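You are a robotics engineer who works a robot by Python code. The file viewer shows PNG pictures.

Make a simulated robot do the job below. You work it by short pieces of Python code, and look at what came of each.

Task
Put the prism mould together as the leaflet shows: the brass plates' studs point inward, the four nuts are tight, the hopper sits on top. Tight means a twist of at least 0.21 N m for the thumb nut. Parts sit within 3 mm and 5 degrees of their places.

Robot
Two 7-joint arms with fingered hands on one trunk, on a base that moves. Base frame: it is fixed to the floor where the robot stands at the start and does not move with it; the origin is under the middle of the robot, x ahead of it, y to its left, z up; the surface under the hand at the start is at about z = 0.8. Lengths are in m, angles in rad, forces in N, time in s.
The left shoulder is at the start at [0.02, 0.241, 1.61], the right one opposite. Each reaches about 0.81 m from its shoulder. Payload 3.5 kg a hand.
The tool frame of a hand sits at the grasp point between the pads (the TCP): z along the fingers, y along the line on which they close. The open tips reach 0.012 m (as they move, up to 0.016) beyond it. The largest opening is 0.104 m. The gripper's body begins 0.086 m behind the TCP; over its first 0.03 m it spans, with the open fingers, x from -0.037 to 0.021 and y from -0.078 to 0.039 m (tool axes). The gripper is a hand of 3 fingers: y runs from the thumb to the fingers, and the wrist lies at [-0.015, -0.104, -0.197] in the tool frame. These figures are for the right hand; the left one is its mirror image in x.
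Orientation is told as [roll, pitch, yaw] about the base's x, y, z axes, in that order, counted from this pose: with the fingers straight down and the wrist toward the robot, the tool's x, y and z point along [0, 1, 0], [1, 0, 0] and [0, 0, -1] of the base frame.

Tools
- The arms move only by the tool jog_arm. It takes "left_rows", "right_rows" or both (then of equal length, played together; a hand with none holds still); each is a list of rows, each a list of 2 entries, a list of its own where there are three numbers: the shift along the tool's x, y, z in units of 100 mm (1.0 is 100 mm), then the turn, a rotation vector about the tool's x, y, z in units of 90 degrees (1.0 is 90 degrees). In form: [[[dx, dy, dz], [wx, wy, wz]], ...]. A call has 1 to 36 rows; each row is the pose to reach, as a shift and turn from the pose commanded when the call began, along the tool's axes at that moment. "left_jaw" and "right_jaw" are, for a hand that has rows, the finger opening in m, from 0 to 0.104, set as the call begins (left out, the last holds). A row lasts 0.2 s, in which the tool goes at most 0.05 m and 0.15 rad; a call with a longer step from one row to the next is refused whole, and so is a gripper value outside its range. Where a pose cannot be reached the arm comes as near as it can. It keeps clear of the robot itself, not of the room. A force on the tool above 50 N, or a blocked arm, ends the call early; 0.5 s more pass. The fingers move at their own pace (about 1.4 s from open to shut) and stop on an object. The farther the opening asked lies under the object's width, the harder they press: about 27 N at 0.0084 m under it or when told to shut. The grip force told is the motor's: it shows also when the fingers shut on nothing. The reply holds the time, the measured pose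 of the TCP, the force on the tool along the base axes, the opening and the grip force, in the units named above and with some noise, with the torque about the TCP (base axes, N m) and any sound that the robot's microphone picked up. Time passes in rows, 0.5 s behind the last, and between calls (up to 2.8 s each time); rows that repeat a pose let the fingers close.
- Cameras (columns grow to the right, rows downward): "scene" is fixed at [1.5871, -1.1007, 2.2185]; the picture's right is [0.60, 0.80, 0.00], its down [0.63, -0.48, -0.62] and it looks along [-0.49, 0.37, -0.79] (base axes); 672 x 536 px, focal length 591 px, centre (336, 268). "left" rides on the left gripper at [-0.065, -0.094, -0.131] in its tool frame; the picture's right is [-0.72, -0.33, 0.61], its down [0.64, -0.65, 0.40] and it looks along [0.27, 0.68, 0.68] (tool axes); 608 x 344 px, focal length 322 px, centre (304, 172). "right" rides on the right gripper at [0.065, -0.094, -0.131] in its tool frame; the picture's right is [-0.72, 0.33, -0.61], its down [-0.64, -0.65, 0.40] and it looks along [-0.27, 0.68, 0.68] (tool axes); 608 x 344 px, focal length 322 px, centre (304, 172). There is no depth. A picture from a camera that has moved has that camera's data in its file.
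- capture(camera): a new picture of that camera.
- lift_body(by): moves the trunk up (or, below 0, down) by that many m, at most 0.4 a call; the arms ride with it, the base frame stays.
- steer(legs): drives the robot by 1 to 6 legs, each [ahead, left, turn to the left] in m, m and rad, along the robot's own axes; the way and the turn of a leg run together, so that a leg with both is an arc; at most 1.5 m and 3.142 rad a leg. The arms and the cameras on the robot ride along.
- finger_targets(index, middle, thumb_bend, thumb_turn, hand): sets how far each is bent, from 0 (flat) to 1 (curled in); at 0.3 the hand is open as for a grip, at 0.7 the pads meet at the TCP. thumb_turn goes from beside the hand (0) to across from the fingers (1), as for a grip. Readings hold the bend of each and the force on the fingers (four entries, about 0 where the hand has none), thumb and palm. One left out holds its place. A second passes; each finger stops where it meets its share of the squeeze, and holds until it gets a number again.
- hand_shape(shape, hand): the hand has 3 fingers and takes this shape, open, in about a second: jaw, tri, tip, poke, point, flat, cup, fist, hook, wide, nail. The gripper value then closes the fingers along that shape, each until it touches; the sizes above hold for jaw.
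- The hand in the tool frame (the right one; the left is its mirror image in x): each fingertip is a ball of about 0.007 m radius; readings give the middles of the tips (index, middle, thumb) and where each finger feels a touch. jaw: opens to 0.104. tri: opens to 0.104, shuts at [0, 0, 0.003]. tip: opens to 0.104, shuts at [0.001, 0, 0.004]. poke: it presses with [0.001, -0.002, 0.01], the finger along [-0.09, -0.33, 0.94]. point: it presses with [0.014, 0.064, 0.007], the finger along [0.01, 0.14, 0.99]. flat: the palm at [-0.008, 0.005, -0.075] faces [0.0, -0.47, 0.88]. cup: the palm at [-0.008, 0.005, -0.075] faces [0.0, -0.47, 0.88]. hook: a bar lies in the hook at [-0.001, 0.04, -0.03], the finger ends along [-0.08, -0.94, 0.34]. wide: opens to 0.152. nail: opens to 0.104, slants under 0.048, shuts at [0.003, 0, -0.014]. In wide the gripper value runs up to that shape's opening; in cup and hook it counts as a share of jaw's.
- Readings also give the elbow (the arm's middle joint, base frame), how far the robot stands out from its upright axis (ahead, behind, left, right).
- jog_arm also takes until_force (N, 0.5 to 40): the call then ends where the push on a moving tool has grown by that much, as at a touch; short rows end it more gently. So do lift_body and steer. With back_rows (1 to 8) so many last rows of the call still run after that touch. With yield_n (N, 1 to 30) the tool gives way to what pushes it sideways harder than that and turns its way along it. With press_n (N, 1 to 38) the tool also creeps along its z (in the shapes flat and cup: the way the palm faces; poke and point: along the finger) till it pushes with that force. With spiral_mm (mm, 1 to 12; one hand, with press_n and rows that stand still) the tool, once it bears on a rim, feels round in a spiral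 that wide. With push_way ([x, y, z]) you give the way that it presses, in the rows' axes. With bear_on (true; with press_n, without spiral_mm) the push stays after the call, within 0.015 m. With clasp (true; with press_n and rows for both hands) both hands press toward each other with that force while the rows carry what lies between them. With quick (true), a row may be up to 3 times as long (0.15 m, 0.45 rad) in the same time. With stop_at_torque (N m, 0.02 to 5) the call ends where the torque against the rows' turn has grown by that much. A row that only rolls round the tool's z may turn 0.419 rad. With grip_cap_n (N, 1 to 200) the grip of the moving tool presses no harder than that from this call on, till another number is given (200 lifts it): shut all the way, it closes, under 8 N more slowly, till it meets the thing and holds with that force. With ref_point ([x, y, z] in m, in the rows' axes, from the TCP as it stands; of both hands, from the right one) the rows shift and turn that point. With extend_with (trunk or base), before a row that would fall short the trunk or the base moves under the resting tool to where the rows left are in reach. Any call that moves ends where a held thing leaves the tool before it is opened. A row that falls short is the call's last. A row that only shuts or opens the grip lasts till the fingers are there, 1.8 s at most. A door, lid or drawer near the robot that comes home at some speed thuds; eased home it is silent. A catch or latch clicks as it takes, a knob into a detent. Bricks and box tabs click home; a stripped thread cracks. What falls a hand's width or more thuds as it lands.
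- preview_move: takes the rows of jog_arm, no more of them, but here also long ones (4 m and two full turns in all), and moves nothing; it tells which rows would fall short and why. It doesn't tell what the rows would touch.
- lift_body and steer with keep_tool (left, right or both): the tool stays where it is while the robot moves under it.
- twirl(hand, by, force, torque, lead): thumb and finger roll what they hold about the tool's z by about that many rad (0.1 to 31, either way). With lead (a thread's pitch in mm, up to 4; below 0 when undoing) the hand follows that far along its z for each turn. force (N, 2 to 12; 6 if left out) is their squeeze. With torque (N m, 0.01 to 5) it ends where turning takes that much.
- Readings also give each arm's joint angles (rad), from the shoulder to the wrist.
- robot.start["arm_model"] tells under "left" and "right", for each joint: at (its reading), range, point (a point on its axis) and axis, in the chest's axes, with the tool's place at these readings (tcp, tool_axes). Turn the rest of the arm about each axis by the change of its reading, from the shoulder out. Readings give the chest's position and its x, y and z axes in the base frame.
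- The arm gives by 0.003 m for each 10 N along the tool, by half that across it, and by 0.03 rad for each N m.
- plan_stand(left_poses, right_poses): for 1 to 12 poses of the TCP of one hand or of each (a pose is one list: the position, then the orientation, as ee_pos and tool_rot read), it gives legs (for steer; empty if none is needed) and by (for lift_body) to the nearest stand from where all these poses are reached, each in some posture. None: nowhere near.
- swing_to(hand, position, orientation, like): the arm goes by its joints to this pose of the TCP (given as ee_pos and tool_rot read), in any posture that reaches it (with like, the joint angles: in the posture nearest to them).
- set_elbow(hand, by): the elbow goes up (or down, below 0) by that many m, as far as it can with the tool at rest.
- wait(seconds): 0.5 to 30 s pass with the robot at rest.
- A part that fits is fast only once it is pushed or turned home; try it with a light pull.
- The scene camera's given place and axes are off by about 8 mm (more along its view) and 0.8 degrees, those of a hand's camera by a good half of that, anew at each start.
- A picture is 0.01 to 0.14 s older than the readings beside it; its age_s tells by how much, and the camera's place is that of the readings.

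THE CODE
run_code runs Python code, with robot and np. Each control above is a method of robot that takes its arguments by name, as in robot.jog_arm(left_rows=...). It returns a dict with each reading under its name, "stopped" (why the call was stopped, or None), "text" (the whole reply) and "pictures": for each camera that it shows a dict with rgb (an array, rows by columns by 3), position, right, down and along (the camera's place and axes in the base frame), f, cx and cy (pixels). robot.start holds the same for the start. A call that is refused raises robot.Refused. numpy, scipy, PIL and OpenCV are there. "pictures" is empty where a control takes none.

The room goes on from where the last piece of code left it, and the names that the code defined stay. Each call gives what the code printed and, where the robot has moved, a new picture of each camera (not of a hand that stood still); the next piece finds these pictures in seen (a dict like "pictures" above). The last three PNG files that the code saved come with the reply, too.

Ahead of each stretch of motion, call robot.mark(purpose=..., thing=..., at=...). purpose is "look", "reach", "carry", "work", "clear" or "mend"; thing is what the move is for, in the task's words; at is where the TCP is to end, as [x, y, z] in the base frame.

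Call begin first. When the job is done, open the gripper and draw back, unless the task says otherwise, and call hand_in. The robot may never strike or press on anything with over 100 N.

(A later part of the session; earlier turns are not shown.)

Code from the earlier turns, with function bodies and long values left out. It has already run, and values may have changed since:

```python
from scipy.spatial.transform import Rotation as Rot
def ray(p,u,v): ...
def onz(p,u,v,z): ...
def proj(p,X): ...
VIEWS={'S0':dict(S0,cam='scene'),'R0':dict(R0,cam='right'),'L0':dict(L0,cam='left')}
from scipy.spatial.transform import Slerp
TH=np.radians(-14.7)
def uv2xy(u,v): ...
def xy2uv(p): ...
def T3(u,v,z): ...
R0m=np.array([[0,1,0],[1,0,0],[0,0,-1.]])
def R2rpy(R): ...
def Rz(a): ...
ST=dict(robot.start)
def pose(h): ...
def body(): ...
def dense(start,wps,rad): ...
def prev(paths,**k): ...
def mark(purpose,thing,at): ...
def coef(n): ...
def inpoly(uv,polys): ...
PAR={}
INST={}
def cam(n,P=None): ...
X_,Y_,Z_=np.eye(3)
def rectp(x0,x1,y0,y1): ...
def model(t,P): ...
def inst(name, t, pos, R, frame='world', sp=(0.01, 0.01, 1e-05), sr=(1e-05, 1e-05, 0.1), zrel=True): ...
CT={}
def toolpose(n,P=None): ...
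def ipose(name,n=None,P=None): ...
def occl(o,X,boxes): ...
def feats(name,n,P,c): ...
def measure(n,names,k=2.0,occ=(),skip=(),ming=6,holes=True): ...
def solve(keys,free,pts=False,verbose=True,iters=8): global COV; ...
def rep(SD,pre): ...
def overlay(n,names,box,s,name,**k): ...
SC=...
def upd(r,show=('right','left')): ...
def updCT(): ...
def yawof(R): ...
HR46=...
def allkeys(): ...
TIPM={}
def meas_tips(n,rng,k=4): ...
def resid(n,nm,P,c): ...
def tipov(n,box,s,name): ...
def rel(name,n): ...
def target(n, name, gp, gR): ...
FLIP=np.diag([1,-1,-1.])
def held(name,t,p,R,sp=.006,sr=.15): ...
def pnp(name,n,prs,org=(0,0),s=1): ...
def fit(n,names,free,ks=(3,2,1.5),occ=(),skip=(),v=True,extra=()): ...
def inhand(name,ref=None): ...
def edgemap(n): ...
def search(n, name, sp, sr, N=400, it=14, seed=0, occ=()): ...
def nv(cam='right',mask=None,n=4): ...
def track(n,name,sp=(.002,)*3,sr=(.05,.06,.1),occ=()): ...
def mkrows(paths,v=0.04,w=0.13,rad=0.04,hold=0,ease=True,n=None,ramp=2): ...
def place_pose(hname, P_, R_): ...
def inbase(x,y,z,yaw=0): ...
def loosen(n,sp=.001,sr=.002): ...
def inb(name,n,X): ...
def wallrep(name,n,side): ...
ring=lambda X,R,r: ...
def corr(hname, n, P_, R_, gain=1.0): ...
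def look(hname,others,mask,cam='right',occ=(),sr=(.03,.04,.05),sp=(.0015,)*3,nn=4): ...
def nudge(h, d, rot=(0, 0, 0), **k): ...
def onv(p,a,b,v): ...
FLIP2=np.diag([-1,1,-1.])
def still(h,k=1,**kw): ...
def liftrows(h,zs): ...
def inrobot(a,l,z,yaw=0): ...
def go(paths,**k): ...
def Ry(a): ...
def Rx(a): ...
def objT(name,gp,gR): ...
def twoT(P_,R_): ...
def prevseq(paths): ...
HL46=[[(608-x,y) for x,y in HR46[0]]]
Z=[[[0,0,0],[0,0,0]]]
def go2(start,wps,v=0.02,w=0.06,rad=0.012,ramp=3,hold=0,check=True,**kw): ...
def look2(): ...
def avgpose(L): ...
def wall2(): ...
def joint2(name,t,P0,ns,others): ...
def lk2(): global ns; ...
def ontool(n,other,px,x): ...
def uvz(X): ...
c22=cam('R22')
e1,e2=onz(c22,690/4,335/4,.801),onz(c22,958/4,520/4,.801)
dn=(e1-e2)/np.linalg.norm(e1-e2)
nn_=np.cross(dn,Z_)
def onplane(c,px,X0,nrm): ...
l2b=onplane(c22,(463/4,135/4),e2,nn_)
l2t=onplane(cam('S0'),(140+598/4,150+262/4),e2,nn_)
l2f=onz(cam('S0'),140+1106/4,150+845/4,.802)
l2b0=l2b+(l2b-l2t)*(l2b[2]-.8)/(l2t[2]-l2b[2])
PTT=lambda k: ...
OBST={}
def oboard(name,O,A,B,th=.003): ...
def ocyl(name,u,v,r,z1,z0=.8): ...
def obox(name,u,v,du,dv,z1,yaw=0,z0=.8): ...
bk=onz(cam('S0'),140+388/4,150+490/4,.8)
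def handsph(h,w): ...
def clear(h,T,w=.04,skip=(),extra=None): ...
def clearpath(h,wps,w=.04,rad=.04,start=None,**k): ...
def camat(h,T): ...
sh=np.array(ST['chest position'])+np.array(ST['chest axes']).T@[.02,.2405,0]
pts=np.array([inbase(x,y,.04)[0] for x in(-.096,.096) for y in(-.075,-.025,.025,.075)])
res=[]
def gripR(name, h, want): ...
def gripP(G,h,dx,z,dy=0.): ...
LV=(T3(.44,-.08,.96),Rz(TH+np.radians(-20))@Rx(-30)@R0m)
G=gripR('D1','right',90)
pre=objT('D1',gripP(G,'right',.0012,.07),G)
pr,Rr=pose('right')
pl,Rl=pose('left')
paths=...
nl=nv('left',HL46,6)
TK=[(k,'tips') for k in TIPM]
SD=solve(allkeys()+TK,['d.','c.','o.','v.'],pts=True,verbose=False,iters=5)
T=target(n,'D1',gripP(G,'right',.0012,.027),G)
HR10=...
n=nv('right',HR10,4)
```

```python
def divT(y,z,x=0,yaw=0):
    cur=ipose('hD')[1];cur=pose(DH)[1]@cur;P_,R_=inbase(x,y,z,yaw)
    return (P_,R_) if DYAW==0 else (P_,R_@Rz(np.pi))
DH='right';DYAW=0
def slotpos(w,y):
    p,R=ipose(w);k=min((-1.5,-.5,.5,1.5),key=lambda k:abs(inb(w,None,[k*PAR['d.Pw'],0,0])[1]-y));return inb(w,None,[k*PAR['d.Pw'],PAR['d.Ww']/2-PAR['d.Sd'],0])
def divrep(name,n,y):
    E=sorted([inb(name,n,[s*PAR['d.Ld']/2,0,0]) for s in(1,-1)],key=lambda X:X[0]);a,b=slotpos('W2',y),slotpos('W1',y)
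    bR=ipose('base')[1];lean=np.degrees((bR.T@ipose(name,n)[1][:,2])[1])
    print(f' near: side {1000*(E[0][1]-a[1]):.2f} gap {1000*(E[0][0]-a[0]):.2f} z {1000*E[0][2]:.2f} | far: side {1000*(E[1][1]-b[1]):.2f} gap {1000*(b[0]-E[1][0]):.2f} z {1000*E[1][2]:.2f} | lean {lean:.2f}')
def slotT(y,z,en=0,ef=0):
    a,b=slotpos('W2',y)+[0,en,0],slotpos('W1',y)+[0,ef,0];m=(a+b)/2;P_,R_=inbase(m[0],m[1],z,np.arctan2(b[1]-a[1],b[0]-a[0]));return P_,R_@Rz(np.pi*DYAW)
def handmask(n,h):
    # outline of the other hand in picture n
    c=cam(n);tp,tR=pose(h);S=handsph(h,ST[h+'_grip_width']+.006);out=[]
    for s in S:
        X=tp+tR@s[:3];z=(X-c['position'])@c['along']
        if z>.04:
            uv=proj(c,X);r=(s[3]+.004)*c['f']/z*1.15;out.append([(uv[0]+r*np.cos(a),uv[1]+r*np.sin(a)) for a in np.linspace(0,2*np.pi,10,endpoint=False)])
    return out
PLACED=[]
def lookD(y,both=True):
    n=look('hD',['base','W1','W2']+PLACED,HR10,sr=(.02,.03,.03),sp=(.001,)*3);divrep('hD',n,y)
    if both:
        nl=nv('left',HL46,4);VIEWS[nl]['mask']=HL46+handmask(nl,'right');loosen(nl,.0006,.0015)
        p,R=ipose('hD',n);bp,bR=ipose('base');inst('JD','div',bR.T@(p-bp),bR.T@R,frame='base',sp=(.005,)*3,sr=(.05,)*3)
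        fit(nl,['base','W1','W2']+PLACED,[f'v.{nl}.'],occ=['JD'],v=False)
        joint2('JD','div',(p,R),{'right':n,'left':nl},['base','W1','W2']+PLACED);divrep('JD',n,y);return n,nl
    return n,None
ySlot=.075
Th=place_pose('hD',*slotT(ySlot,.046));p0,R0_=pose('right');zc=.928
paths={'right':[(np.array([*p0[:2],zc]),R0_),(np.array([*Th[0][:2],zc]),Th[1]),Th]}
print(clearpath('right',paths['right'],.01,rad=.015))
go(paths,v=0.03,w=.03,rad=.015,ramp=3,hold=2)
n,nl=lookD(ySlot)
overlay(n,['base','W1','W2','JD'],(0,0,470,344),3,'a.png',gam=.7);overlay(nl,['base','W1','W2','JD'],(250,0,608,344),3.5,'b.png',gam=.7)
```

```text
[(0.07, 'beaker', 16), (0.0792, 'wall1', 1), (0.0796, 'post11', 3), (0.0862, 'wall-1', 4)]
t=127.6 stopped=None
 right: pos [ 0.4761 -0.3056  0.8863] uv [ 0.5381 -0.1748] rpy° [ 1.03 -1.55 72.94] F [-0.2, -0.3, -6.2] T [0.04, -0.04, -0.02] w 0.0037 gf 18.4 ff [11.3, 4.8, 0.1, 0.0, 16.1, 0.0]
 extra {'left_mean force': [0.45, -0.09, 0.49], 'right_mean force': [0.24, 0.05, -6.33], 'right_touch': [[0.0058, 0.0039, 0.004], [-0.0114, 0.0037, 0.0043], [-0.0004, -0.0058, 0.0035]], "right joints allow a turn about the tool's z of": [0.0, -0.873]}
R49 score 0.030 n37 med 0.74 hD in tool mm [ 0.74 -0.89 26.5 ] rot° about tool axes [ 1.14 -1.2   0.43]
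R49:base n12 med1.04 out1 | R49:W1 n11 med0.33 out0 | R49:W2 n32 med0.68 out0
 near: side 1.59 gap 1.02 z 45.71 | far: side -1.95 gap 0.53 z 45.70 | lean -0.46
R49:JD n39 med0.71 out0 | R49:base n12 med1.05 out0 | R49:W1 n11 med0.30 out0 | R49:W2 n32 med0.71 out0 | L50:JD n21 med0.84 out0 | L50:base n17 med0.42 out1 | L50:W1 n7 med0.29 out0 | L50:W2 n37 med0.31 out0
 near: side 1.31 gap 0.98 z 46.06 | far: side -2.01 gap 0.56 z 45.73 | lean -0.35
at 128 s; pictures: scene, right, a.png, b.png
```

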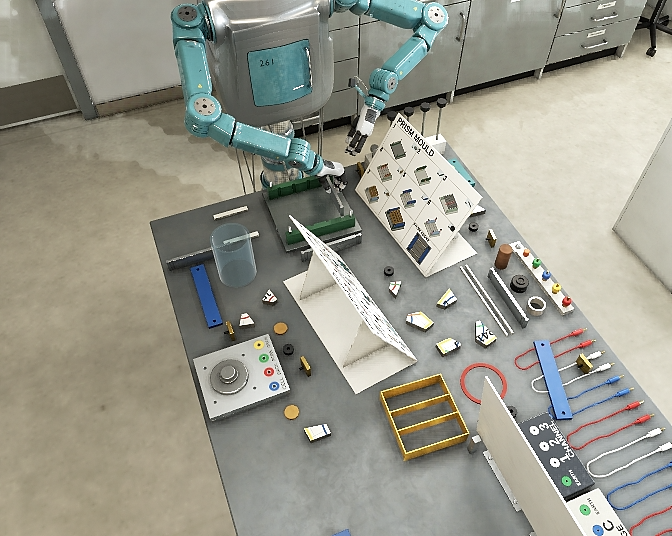

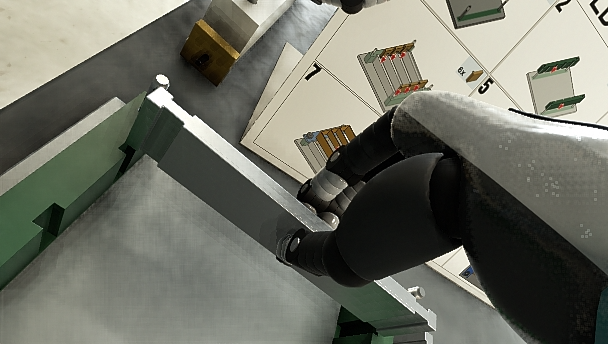

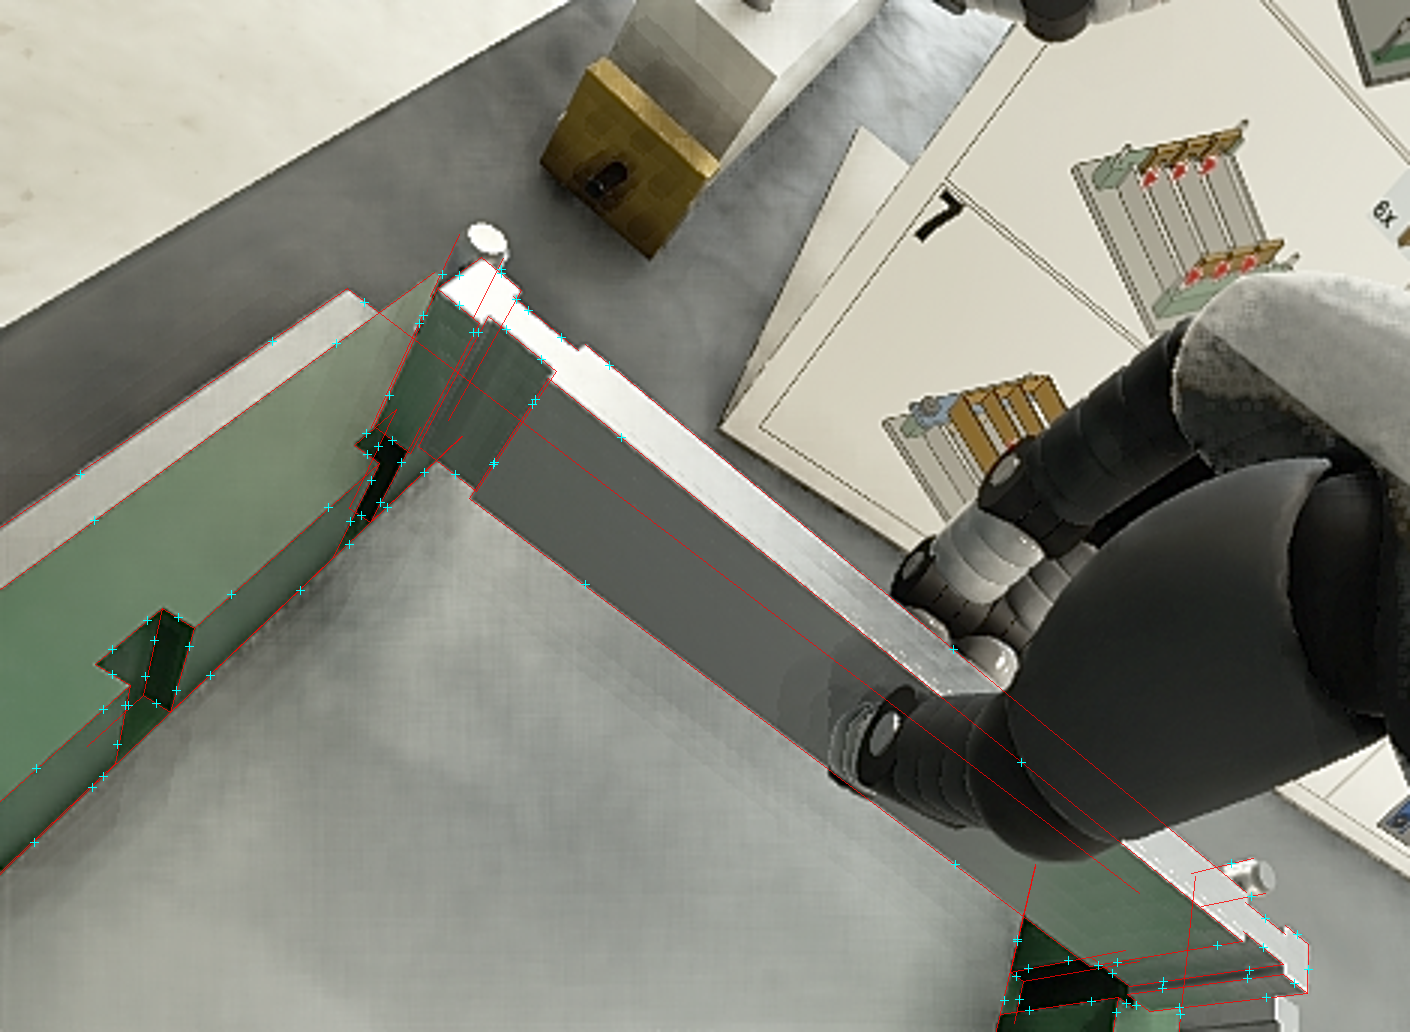

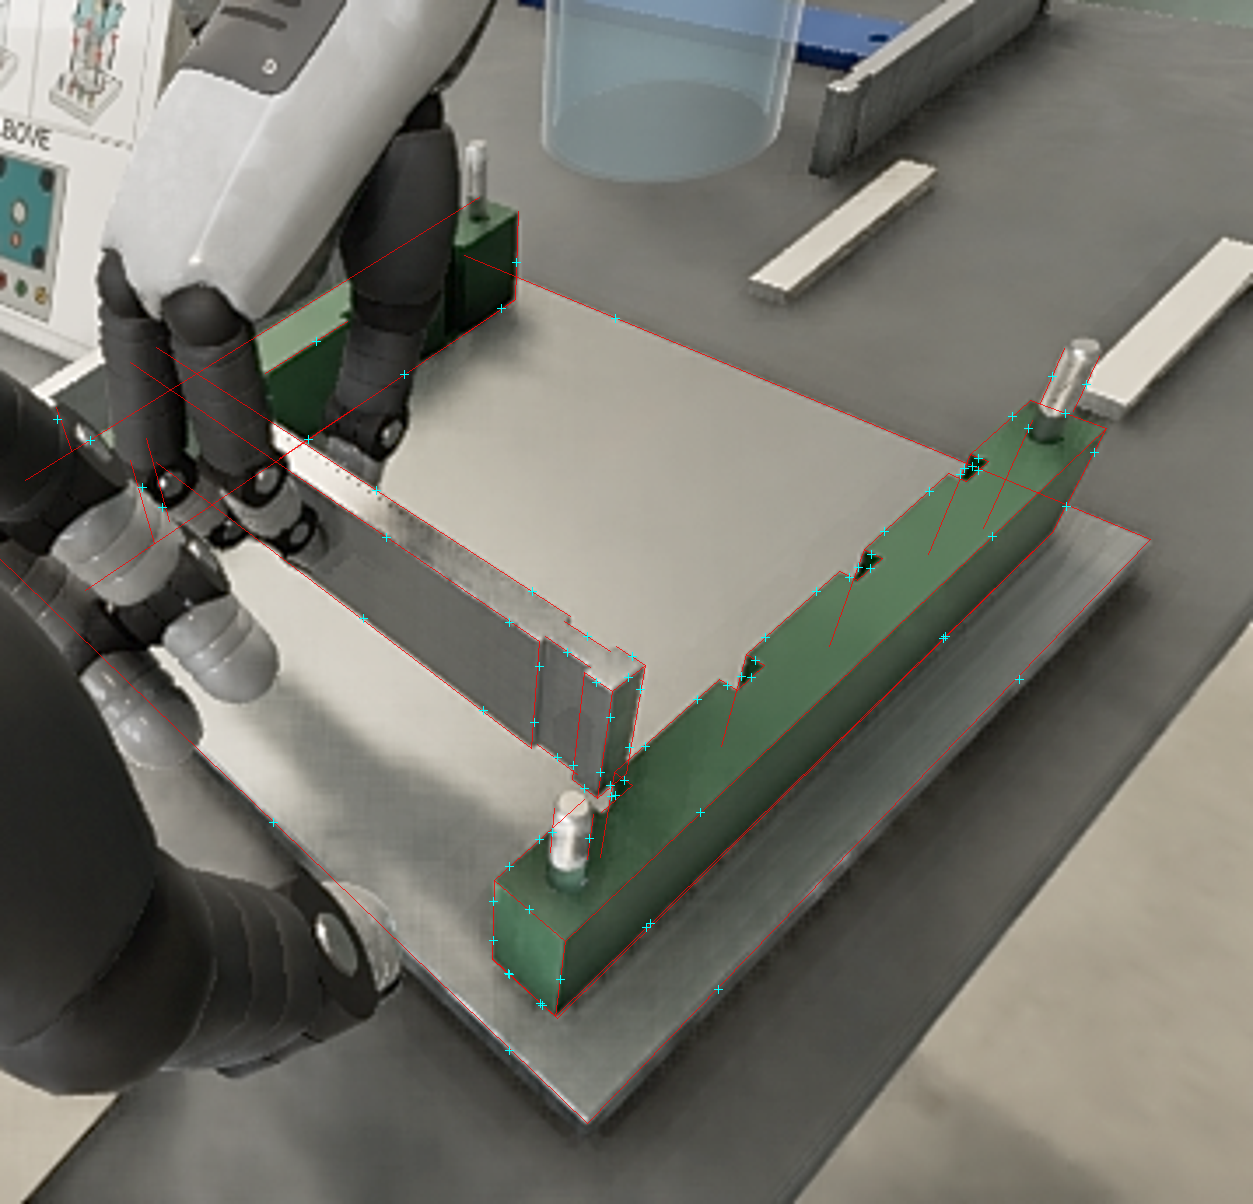

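```python
def moveobj(h,cur,tgts,**k):
    # rigid moves of the hand that take the held thing from cur to each target
    p0,R0=pose(h);w=[]
    for P_,R_ in tgts:
        D=R_@cur[1].T;w.append((P_+D@(p0-cur[0]),D@R0))
    return go({h:w},**k)
mark('work','steel divider',inbase(0,ySlot,.027)[0])
moveobj('right',ipose('JD'),[slotT(ySlot,.042),slotT(ySlot,.0385)],v=.0012,w=.006,rad=.001,ramp=1,hold=1,check=False)
n,nl=lookD(ySlot)
```

```text
t=129.3 stopped=None
 right: pos [ 0.4756 -0.3056  0.8792] uv [ 0.5376 -0.1749] rpy° [ 0.86 -0.92 74.2 ] F [0.2, 0.4, -5.6] T [0.01, 0.0, -0.01] w 0.0037 gf 17.8 ff [11.4, 4.8, 0.1, 0.0, 16.1, 0.0]
 extra {'right_touch': [[0.0057, 0.0041, 0.004], [-0.0111, 0.0034, 0.0038], [0.0, -0.0051, 0.0031]], "right joints allow a turn about the tool's z of": [0.0, -0.873]}
R51 score 0.030 n40 med 0.64 hD in tool mm [ 0.75 -0.76 26.74] rot° about tool axes [ 1.23 -1.3   0.66]
R51:base n11 med1.11 out0 | R51:W1 n11 med0.26 out0 | R51:W2 n31 med0.72 out0
 near: side -0.15 gap 1.42 z 38.41 | far: side 0.03 gap 0.09 z 39.37 | lean 0.35
R51:JD n39 med0.61 out1 | R51:base n11 med1.06 out0 | R51:W1 n11 med0.14 out0 | R51:W2 n31 med0.74 out0 | L52:JD n21 med0.67 out0 | L52:base n16 med0.44 out1 | L52:W1 n3 med0.17 out0 | L52:W2 n36 med0.34 out0
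 near: side -0.70 gap 1.45 z 39.17 | far: side 0.09 gap 0.05 z 39.39 | lean 0.31
at 129 s; pictures: scene, right
```

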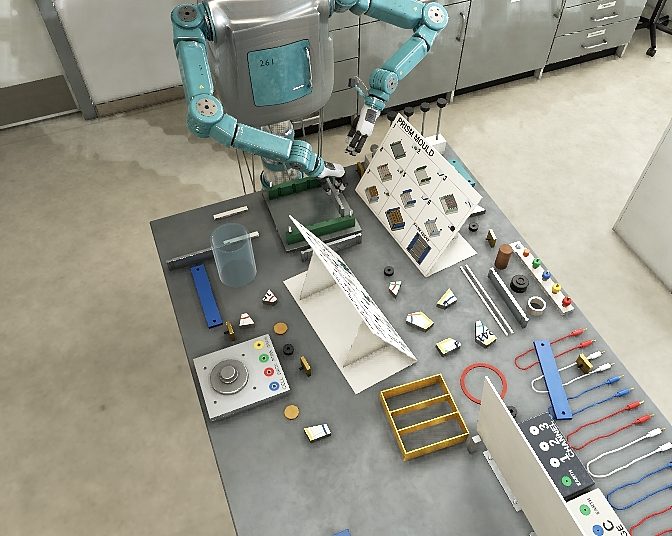

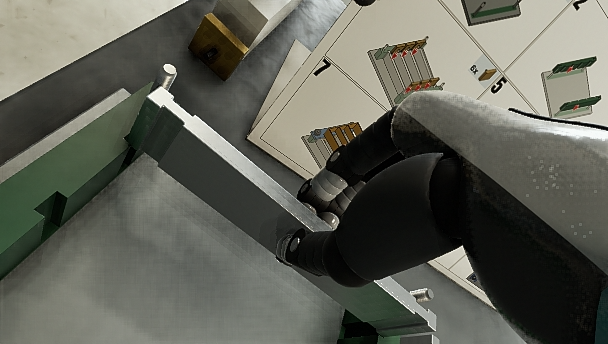

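```python
bR=ipose('base')[1];p0,R0_=pose('right')
go({'right':[(p0+bR@[-.0004,.0002,-.003],R0_),(p0+bR@[-.0005,.0002,-.043],R0_)]},v=.004,ramp=2,until_force=7)
n,nl=lookD(ySlot)
```

```text
t=132.6 stopped=stopped in row 13 (right hand): the force on the tool changed by as much as was asked; the commanded pose now lies on the row's line, as far along as the tool got
 right: pos [ 0.4749 -0.3044  0.84  ] uv [ 0.5366 -0.1739] rpy° [ 0.86 -0.92 74.2 ] F [0.0, -0.3, -4.5] T [-0.01, 0.01, 0.04] w 0.0032 gf 18.2 ff [10.7, 5.5, 0.0, 0.0, 16.7, 0.1]
 extra {'right_touch': [[0.0052, 0.0038, 0.0038], [-0.0121, 0.004, 0.0027], [-0.0004, -0.0061, 0.0029]], "right joints allow a turn about the tool's z of": [0.0, -0.698], 'stopped in row 13 (right hand)': "the force on the tool changed by as much as was asked; the commanded pose now lies on the row's line, as far along as the tool got"}
R53 score 0.028 n32 med 0.61 hD in tool mm [ 0.34 -0.84 26.36] rot° about tool axes [ 0.73 -0.89  0.99]
R53:base n7 med0.99 out0 | R53:W1 n7 med0.77 out0 | R53:W2 n13 med0.61 out4
 near: side 0.40 gap -0.10 z 0.77 | far: side -0.69 gap 1.61 z 1.22 | lean -0.13
R53:JD n33 med0.63 out2 | R53:base n7 med1.09 out0 | R53:W1 n7 med0.80 out0 | R53:W2 n13 med0.62 out4 | L54:JD n14 med0.57 out0 | L54:base n16 med0.96 out0 | L54:W2 n38 med0.26 out1
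 near: side 0.46 gap -0.15 z 0.57 | far: side -0.83 gap 1.67 z 1.25 | lean 0.06
at 133 s; pictures: scene, right
```

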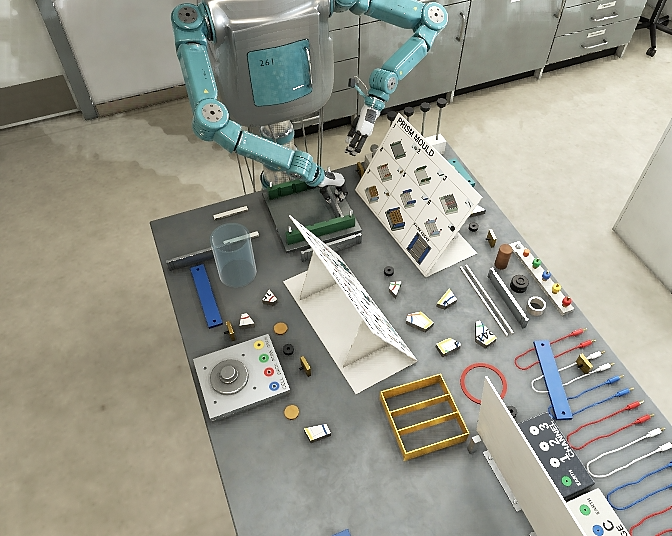

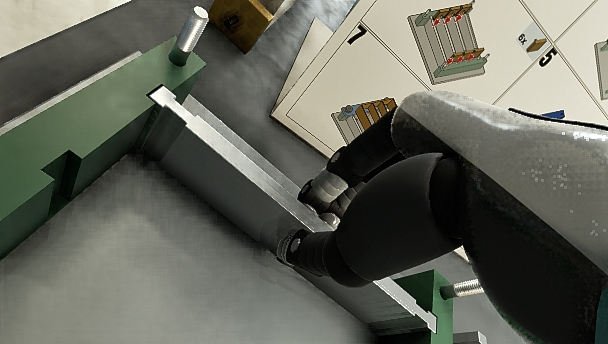

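```python
def settle_div(name,y):
    a,b=slotpos('W2',y),slotpos('W1',y);inst(name,'div',[a[0]+.0982,(a[1]+b[1])/2,PAR['d.Hb']+.0002],Rz(np.arctan2(b[1]-a[1],b[0]-a[0])),frame='base',sp=(.001,.0004,.0003),sr=(.01,.002,.003));PLACED.append(name)
settle_div('P1',ySlot)
G=gripR('D2','right',0);pre=objT('D2',gripP(G,'right',.001,.07),G);p0,R0_=pose('right')
Rs_=Slerp([0,1],Rot.from_matrix([R0_,pre[1]]))
paths={'right':[(p0+[0,0,.075],R0_),(T3(.53,-.40,.925),Rs_(.55).as_matrix()),(T3(.55,-.60,.92),Rs_(1).as_matrix()),pre]}
print(clearpath('right',paths['right'],.028,rad=.04))
mark('clear','steel divider',p0+[0,0,.07])
still('right',1,right_jaw=0.026)
mark('reach','second steel divider',objT('D2',[0,0,.027],G)[0])
go(paths,rad=.04,hold=1)
n=nv('right',HR46,5);loosen(n);SC[n]=['D2'];fit(n,['D2'],[f'v.{n}.'],ks=(4,3,2,1.5))
p,R=rel('D2',n);print(p,np.degrees(Rot.from_matrix(R@G).as_rotvec()));overlay(n,['D2'],(60,30,470,344),3,'a.png',gam=.7)
```

```text
[(0.0306, 'beaker', 5), (0.0723, 'wall1', 5), (0.0729, 'leaf1', 2), (0.0746, 'post11', 7)]
t=133.9 stopped=None
 right: pos [ 0.4765 -0.3042  0.8399] uv [ 0.5381 -0.1733] rpy° [ 0.86 -0.92 74.2 ] F [-0.7, 0.1, 0.0] T [0.02, 0.0, 0.0] w 0.0268 gf 0.0 ff [0.0, 0.0, 0.0, 0.0, 0.0, 0.1]
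 extra {'left_mean force': [-0.02, 0.28, -0.04], 'right_mean force': [-0.02, -0.36, -0.23], "right joints allow a turn about the tool's z of": [0.0, -0.698]}
t=137.9 stopped=None
 right: pos [ 0.4095 -0.7589  0.871 ] uv [ 0.5887 -0.6301] rpy° [  0.17   0.   -14.44] F [0.9, 0.3, -0.1] T [0.01, -0.03, -0.01] w 0.0264 gf 0.0 ff [0.0, 0.0, 0.0, 0.1, 0.0, 0.0]
 extra {"right joints allow a turn about the tool's z of": [2.618, -0.175]}
R55:D2 n33 med0.59 out2
[0.0019 0.0027 0.0699] [ 0.0232 -0.2736  0.0942]
at 138 s; pictures: scene, right, a.png
```

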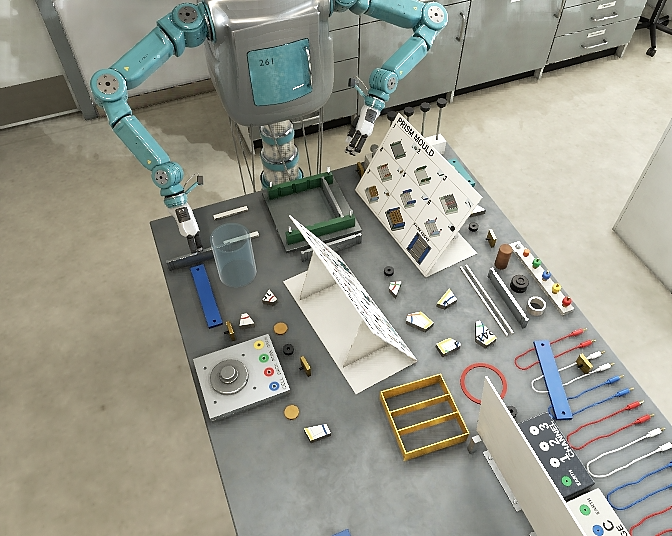

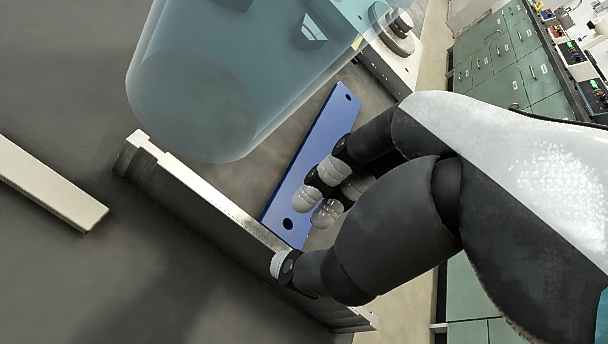

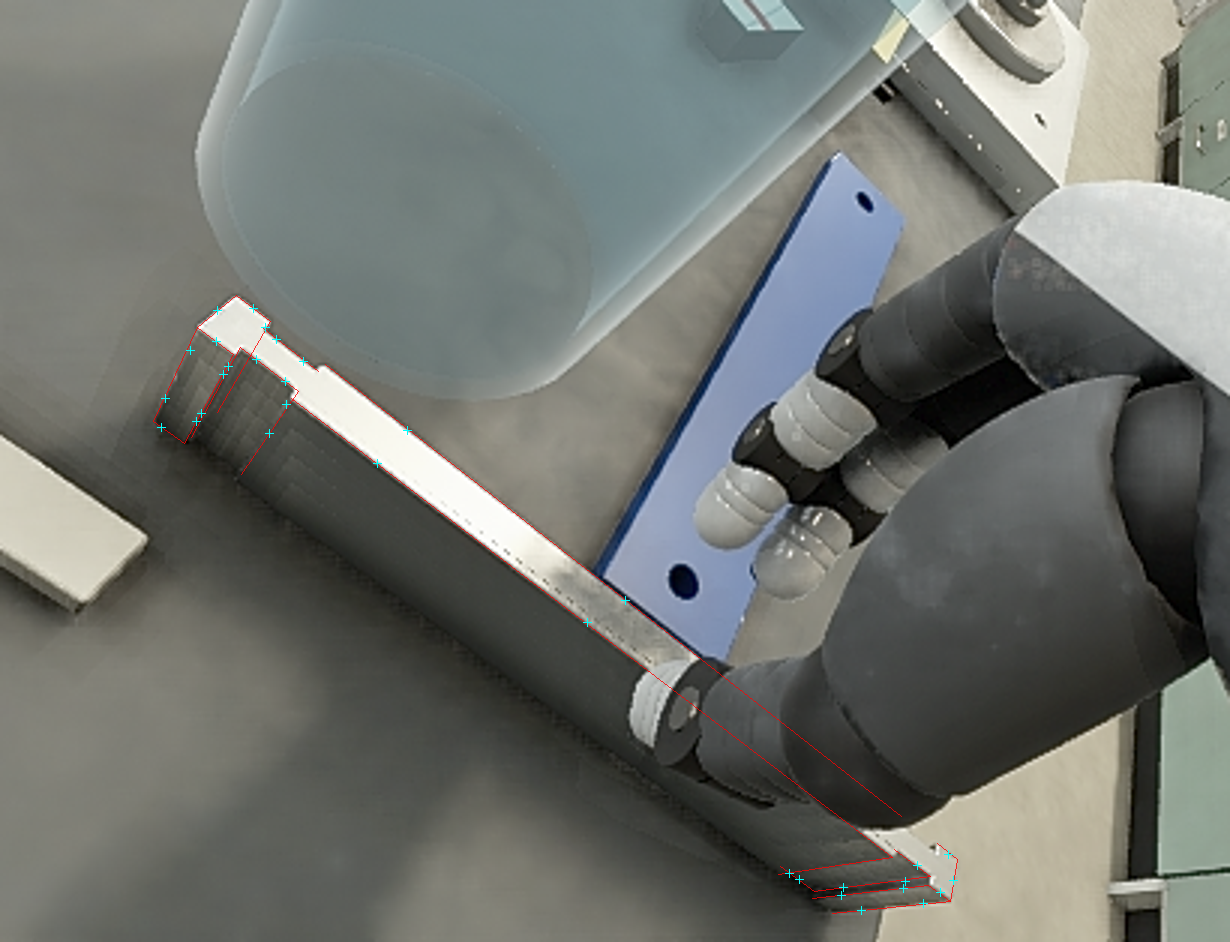

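```python
def liftgo(h,wps,lead=(.001,.002,.003,.0045,.007),check=True,v=.03,w=.06,rad=.03,ramp=3,hold=2,**kw):
    p0,R0=pose(h);save=ST[h+'_ee_pos'];ST[h+'_ee_pos']=list(p0+[0,0,lead[-1]])
    rows=mkrows({h:wps},v,w,rad,hold,True,None,ramp)[h+'_rows'];ST[h+'_ee_pos']=save
    off=R0.T@np.array([0,0,lead[-1]])/.1
    rows=liftrows(h,lead)+[[(np.array(a)+off).tolist(),b] for a,b in rows];print(len(rows),'rows')
    if check:
        t=robot.preview_move(**{h+'_rows':rows})['text']
        if 'every row is in reach' not in t:raise RuntimeError(t)
    r=upd(robot.jog_arm(**{h+'_rows':rows},**kw),[h])
    if r['stopped']:raise RuntimeError(r['stopped'])
    return r
DIVS=np.array([(x,0,z,.008) for x in np.linspace(-.092,.092,9) for z in(-.006,.02)])
T=target(n,'D2',gripP(G,'right',.001,.027),G);print((T[0]-pose('right')[0])*1000)
go({'right':[T]},v=0.015,hold=1)
still('right',1,right_jaw=0.0,grip_cap_n=18)
ySlot=.025;mark('carry','second steel divider',inbase(0,ySlot,.027)[0])
held('hD','div',[.001,-.0007,.0265],Rx(1)@FLIP2);DYAW=0
Th=place_pose('hD',*slotT(ySlot,.046));print(np.degrees(R2rpy(Th[1])));p0,R0_=pose('right');zc=.93
Rs_=Slerp([0,1],Rot.from_matrix([R0_,Th[1]]))
wps=[(T3(.575,-.628,.885),R0_),(T3(.52,-.55,zc),Rs_(.15).as_matrix()),(T3(.51,-.38,zc),Rs_(.65).as_matrix()),(np.array([*Th[0][:2],zc]),Th[1]),Th]
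print(clearpath('right',wps,.01,rad=.025,extra=DIVS))
liftgo('right',wps,v=.034,w=.09,rad=.025)
n,nl=lookD(ySlot)
```

```text
[  2.8861   0.4152 -42.8778]
t=139.2 stopped=None
 right: pos [ 0.4126 -0.7582  0.8274] uv [ 0.5915 -0.6287] rpy° [ -0.17   0.29 -15.01] F [0.1, 0.4, -0.1] T [-0.01, 0.0, -0.02] w 0.0264 gf 0.1 ff [0.0, 0.0, 0.0, 0.1, 0.1, 0.0]
 extra {"right joints allow a turn about the tool's z of": [2.269, -0.175]}
t=141.0 stopped=None
 right: pos [ 0.4124 -0.7577  0.827 ] uv [ 0.5912 -0.6282] rpy° [ -0.29   0.17 -15.01] F [0.7, -0.5, 0.3] T [0.01, 0.04, 0.02] w 0.0059 gf 17.9 ff [9.7, 6.8, 0.0, 0.0, 16.2, 0.1]
 extra {'left_mean force': [0.0, -0.11, -0.11], 'right_mean force': [0.53, -0.11, 0.22], 'right_touch': [[0.0058, 0.0053, 0.0035], [-0.0107, 0.0047, 0.004], [-0.0001, -0.0047, 0.0024]], "right joints allow a turn about the tool's z of": [2.269, -0.175]}
[-0.     -1.     73.5057]
[(0.0045, 'wall1', 21), (0.0048, 'wall-1', 37), (0.0194, 'post-1-1', 37), (0.023, 'beaker', 36)]
30 rows
t=147.1 stopped=None
 right: pos [ 0.4601 -0.3531  0.8852] uv [ 0.5346 -0.2248] rpy° [-0.17 -1.2  73.57] F [0.4, 0.3, -5.9] T [0.01, 0.02, -0.02] w 0.0055 gf 18.1 ff [9.6, 5.7, 0.1, 0.0, 15.3, 0.1]
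 extra {'left_mean force': [-0.34, 0.14, 0.06], 'right_mean force': [-0.12, -0.36, -6.7], 'right_touch': [[0.0063, 0.0053, 0.0032], [-0.0105, 0.0042, 0.0032], [0.0, -0.0053, 0.0032]], "right joints allow a turn about the tool's z of": [0.0, -1.222]}
R56 score 0.029 n39 med 0.67 hD in tool mm [ 0.77 -0.75 27.92] rot° about tool axes [0.95 1.18 1.1 ]
R56:base n14 med0.95 out1 | R56:W1 n9 med0.36 out0 | R56:W2 n39 med0.66 out3 | R56:P1 n9 med1.92 out1
 near: side 1.19 gap 0.73 z 45.37 | far: side -2.52 gap 0.94 z 40.88 | lean 0.65
R56:JD n40 med0.74 out0 | R56:base n14 med0.87 out0 | R56:W1 n9 med0.24 out0 | R56:W2 n39 med0.66 out3 | R56:P1 n9 med1.92 out1 | L57:JD n31 med0.74 out4 | L57:base n17 med0.68 out1 | L57:W1 n14 med0.40 out0 | L57:W2 n38 med0.35 out1 | L57:P1 n18 med0.94 out0
 near: side 0.64 gap 0.76 z 46.19 | far: side -2.51 gap 0.91 z 40.99 | lean 0.58
at 147 s; pictures: scene, right
```

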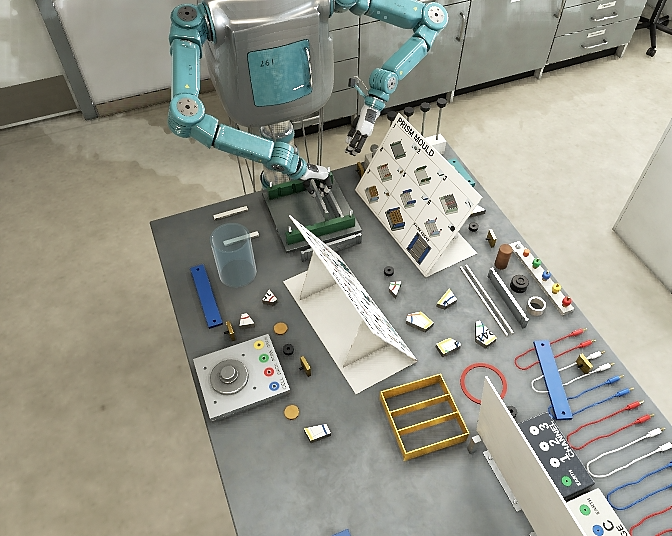

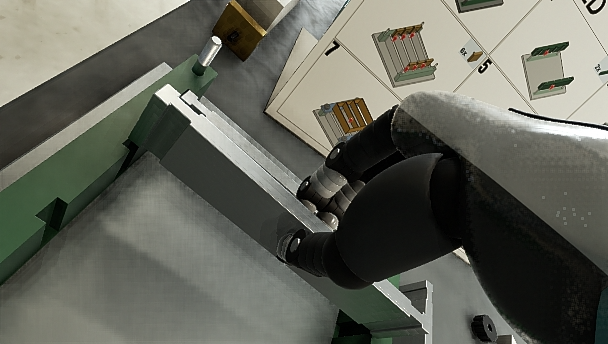

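```python
mark('work','second steel divider',inbase(0,ySlot,.027)[0])
moveobj('right',ipose('JD'),[slotT(ySlot,.0425),slotT(ySlot,.0385)],v=.0012,w=.008,rad=.001,ramp=1,hold=1,check=False)
n,nl=lookD(ySlot)
```

```text
t=149.2 stopped=None
 right: pos [ 0.459  -0.3538  0.8825] uv [ 0.5338 -0.2257] rpy° [-1.6  -1.78 74.54] F [0.2, 0.9, -5.2] T [0.0, -0.03, 0.01] w 0.0055 gf 18.4 ff [9.8, 5.9, 0.0, 0.0, 15.1, 0.1]
 extra {'right_touch': [[0.0063, 0.0052, 0.003], [-0.0113, 0.0038, 0.0041], [0.001, -0.0061, 0.003]], "right joints allow a turn about the tool's z of": [0.0, -1.396]}
R58 score 0.029 n39 med 0.53 hD in tool mm [ 0.85 -0.85 27.76] rot° about tool axes [0.89 1.26 1.25]
R58:base n7 med1.33 out1 | R58:W1 n9 med0.95 out0 | R58:W2 n14 med1.31 out0 | R58:P1 n9 med1.05 out0
 near: side -2.97 gap -1.10 z 41.05 | far: side -3.63 gap 2.67 z 42.61 | lean 0.08
R58:JD n39 med0.67 out0 | R58:base n7 med2.40 out1 | R58:W1 n9 med1.62 out0 | R58:W2 n14 med1.09 out0 | R58:P1 n9 med1.01 out0 | L59:JD n24 med1.15 out4 | L59:base n17 med0.65 out1 | L59:W1 n13 med0.31 out0 | L59:W2 n38 med0.35 out1 | L59:P1 n18 med0.99 out1
 near: side -1.97 gap -1.00 z 39.85 | far: side -3.34 gap 2.58 z 41.92 | lean 0.45
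at 149 s; pictures: scene, right
```

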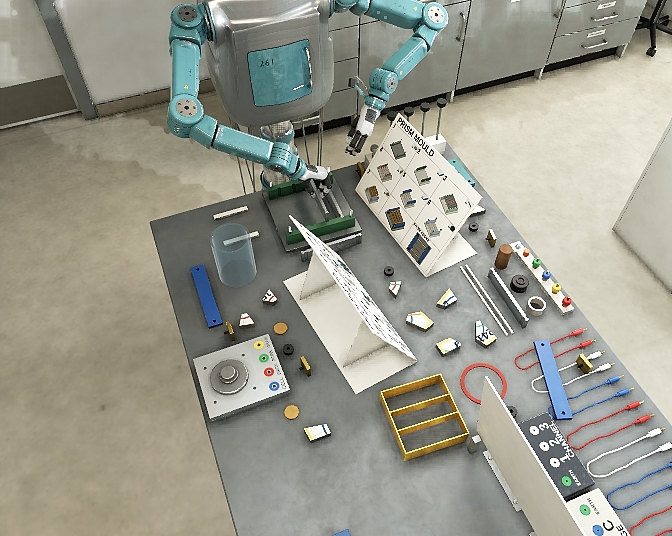

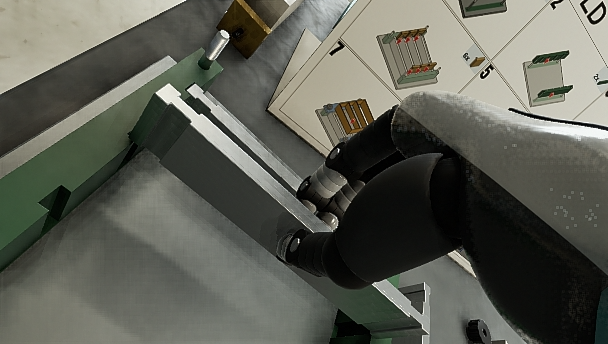

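```python
def coarse(n,names,occ=(),R_=9):
    gx,gy,mm=edgemap(n);c=cam(n);o=c['position'];boxes=[];Xs=[];Ds=[]
    for nm in list(names)+list(occ):
        q,Q=ipose(nm,n);boxes+=[(q,Q,lo,hi) for lo,hi in model(INST[nm]['t'],PAR)[3]]
    for nm in names:
        A,B,Hh,E,R,p,bx=feats(nm,n,PAR,c)
        for i in range(len(A)):
            if min((A[i]-o)@c['along'],(B[i]-o)@c['along'])<.03:continue
            if i<len(E):
                w=o-(A[i]+B[i])/2;w/=np.linalg.norm(w)
                if max(w@(R@E[i][2]),w@(R@E[i][3]))<.08:continue
            L=np.linalg.norm(B[i]-A[i]);m=max(1,int(L/.002));X=A[i]+((np.arange(m)+.5)/m)[:,None]*(B[i]-A[i]);v=occl(o,X,boxes)
            Xs.append(X[v]);Ds.append(np.tile((B[i]-A[i])/L,(v.sum(),1)))
    X=np.vstack(Xs);D=np.vstack(Ds);H,W=mm.shape;rng=np.random.default_rng(0)
    a=proj(c,X);k=(a[:,0]>4)&(a[:,0]<W-4)&(a[:,1]>4)&(a[:,1]<H-4);X=X[k];D=D[k];a=a[k];k=mm[a[:,1].astype(int),a[:,0].astype(int)]>0;X=X[k];D=D[k]
    if len(X)>500:k=rng.choice(len(X),500,replace=False);X=X[k];D=D[k]
    d=proj(c,X+D*.001)-proj(c,X);d/=np.linalg.norm(d,axis=1,keepdims=True)
    sg=np.array([.0015]*3+[.003]*3);mu=np.zeros(6);Cv=np.diag(sg**2)
    for it in range(10):
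        x=rng.multivariate_normal(mu,Cv,400);Y=X[None]-o-x[:,None,:3];Y=Y-np.cross(x[:,None,3:],Y)+o;a=proj(c,Y)
        iu=np.clip(a[...,0].astype(int),0,W-1);iv=np.clip(a[...,1].astype(int),0,H-1)
        g=np.linalg.norm(gx[iv,iu]*-d[None,:,1:2]+gy[iv,iu]*d[None,:,0:1],axis=-1);sc=np.minimum(g,.04).mean(1)-2e-5*((x/sg)**2).sum(1)
        el=x[np.argsort(-sc)[:35]];mu=el.mean(0);Cv=.35*Cv+.65*np.cov(el.T)
    for i in range(6):PAR[f'v.{n}.{i}']+=float(mu[i])
def align(n,others,occ=(),v=True):
    loosen(n,.0008,.0015);coarse(n,others,occ);return fit(n,others,[f'v.{n}.'],ks=(2.5,2,1.5),occ=occ,v=v)
def look(hname,others,mask,cam='right',occ=(),sr=(.03,.04,.05),sp=(.0015,)*3,nn=4):
    n=nv(cam,mask,nn)
    if hname:track(n,hname,sp,sr,occ=occ)
    align(n,others,([hname] if hname else [])+list(occ));return n
for i in range(6):PAR[f'v.{n}.{i}']=0
align(n,['base','W1','W2']+PLACED,['hD']);divrep('hD',n,ySlot);print([round(PAR[f'v.{n}.{i}']*1000,2) for i in range(6)])
joint2('JD','div',ipose('hD',n),{'right':n,'left':nl},['base','W1','W2']+PLACED);divrep('JD',n,ySlot)
overlay(n,['base','W1','W2','JD','P1'],(0,20,470,344),3,'a.png',gam=.6)
```

```text
R58:base n13 med1.57 out1 | R58:W1 n9 med0.56 out0 | R58:W2 n39 med0.97 out5 | R58:P1 n12 med1.33 out0
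 near: side -1.21 gap 1.38 z 39.38 | far: side -1.99 gap 0.20 z 40.28 | lean 0.02
[2.23, -1.36, -0.38, 0.62, 0.09, -0.2]
R58:JD n39 med0.64 out0 | R58:base n13 med1.18 out1 | R58:W1 n9 med0.47 out0 | R58:W2 n39 med0.93 out5 | R58:P1 n12 med1.53 out0 | L59:JD n32 med0.60 out4 | L59:base n17 med0.68 out1 | L59:W1 n13 med0.35 out0 | L59:W2 n38 med0.36 out1 | L59:P1 n18 med1.00 out0
 near: side -1.71 gap 1.46 z 40.14 | far: side -1.98 gap 0.11 z 40.38 | lean -0.01
at 149 s; pictures: a.png
```

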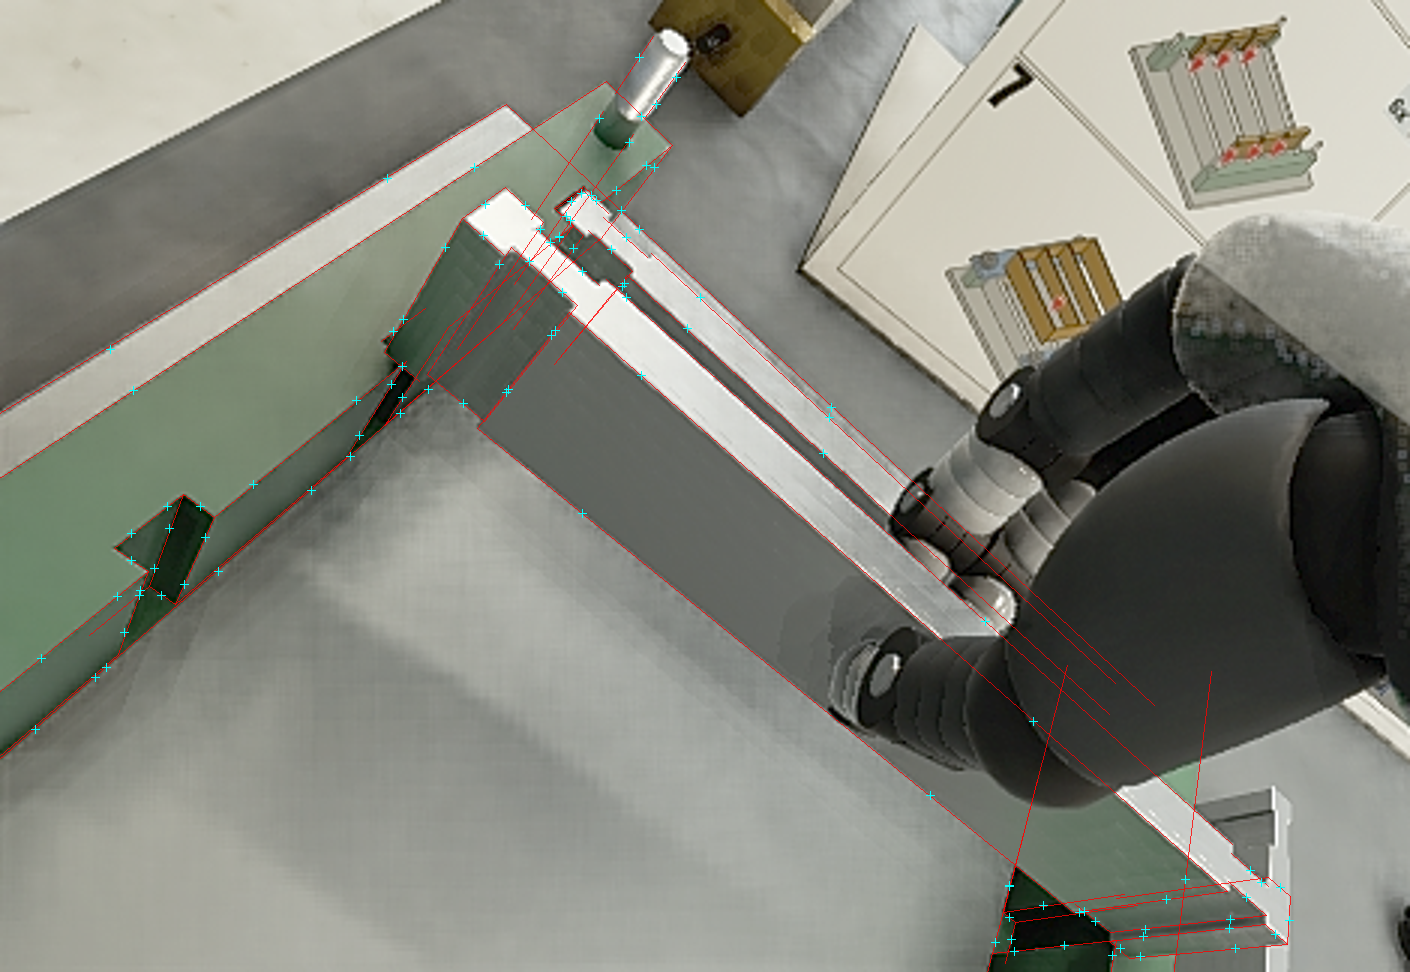

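```python
def slide(h,pts,v=.0005,**k):
    bR=ipose('base')[1];p0,R0=pose(h);return go({h:[(p0+bR@np.array(d)/1000,R0) for d in pts]},v=v,rad=.0003,ramp=1,check=False,**k)
def lookD(y,both=True):
    st=['base','W1','W2']+PLACED
    n=nv('right',HR10,4);track(n,'hD',(.001,)*3,(.02,.03,.03));align(n,st,['hD'],v=False);divrep('hD',n,y)
    nl=nv('left',HL46,4);VIEWS[nl]['mask']=HL46+handmask(nl,'right')
    p,R=ipose('hD',n);bp,bR=ipose('base');inst('JD','div',bR.T@(p-bp),bR.T@R,frame='base',sp=(.005,)*3,sr=(.05,)*3)
    align(nl,st,['JD'],v=False)
    joint2('JD','div',(p,R),{'right':n,'left':nl},st);divrep('JD',n,y);return n,nl
slide('right',[(-.6,.7,-.5),(-.6,2.2,-1.5)])
n,nl=lookD(ySlot)
```

```text
t=151.0 stopped=None
 right: pos [ 0.4598 -0.3518  0.8798] uv [ 0.534  -0.2236] rpy° [-1.6  -1.66 74.54] F [-0.1, -0.3, -5.2] T [0.0, 0.0, -0.01] w 0.0055 gf 17.9 ff [9.4, 5.6, 0.1, 0.1, 15.4, 0.0]
 extra {'right_touch': [[0.0058, 0.0045, 0.0032], [-0.0109, 0.0034, 0.0034], [0.0013, -0.0065, 0.0028]], "right joints allow a turn about the tool's z of": [0.0, -1.396]}
R60 score 0.030 n40 med 0.78 hD in tool mm [ 0.93 -0.97 27.85] rot° about tool axes [1.22 1.32 1.21]
 near: side 0.97 gap 0.12 z 36.60 | far: side 0.33 gap 1.44 z 37.11 | lean 0.45
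R60:JD n40 med0.77 out2 | R60:base n14 med1.07 out1 | R60:W1 n8 med0.56 out0 | R60:W2 n39 med0.66 out4 | R60:P1 n12 med1.71 out1 | L61:JD n33 med0.69 out3 | L61:base n17 med0.62 out1 | L61:W1 n11 med0.41 out0 | L61:W2 n36 med0.37 out0 | L61:P1 n18 med0.88 out0
 near: side 0.40 gap 0.22 z 37.42 | far: side 0.35 gap 1.35 z 37.20 | lean 0.43
at 151 s; pictures: scene
```

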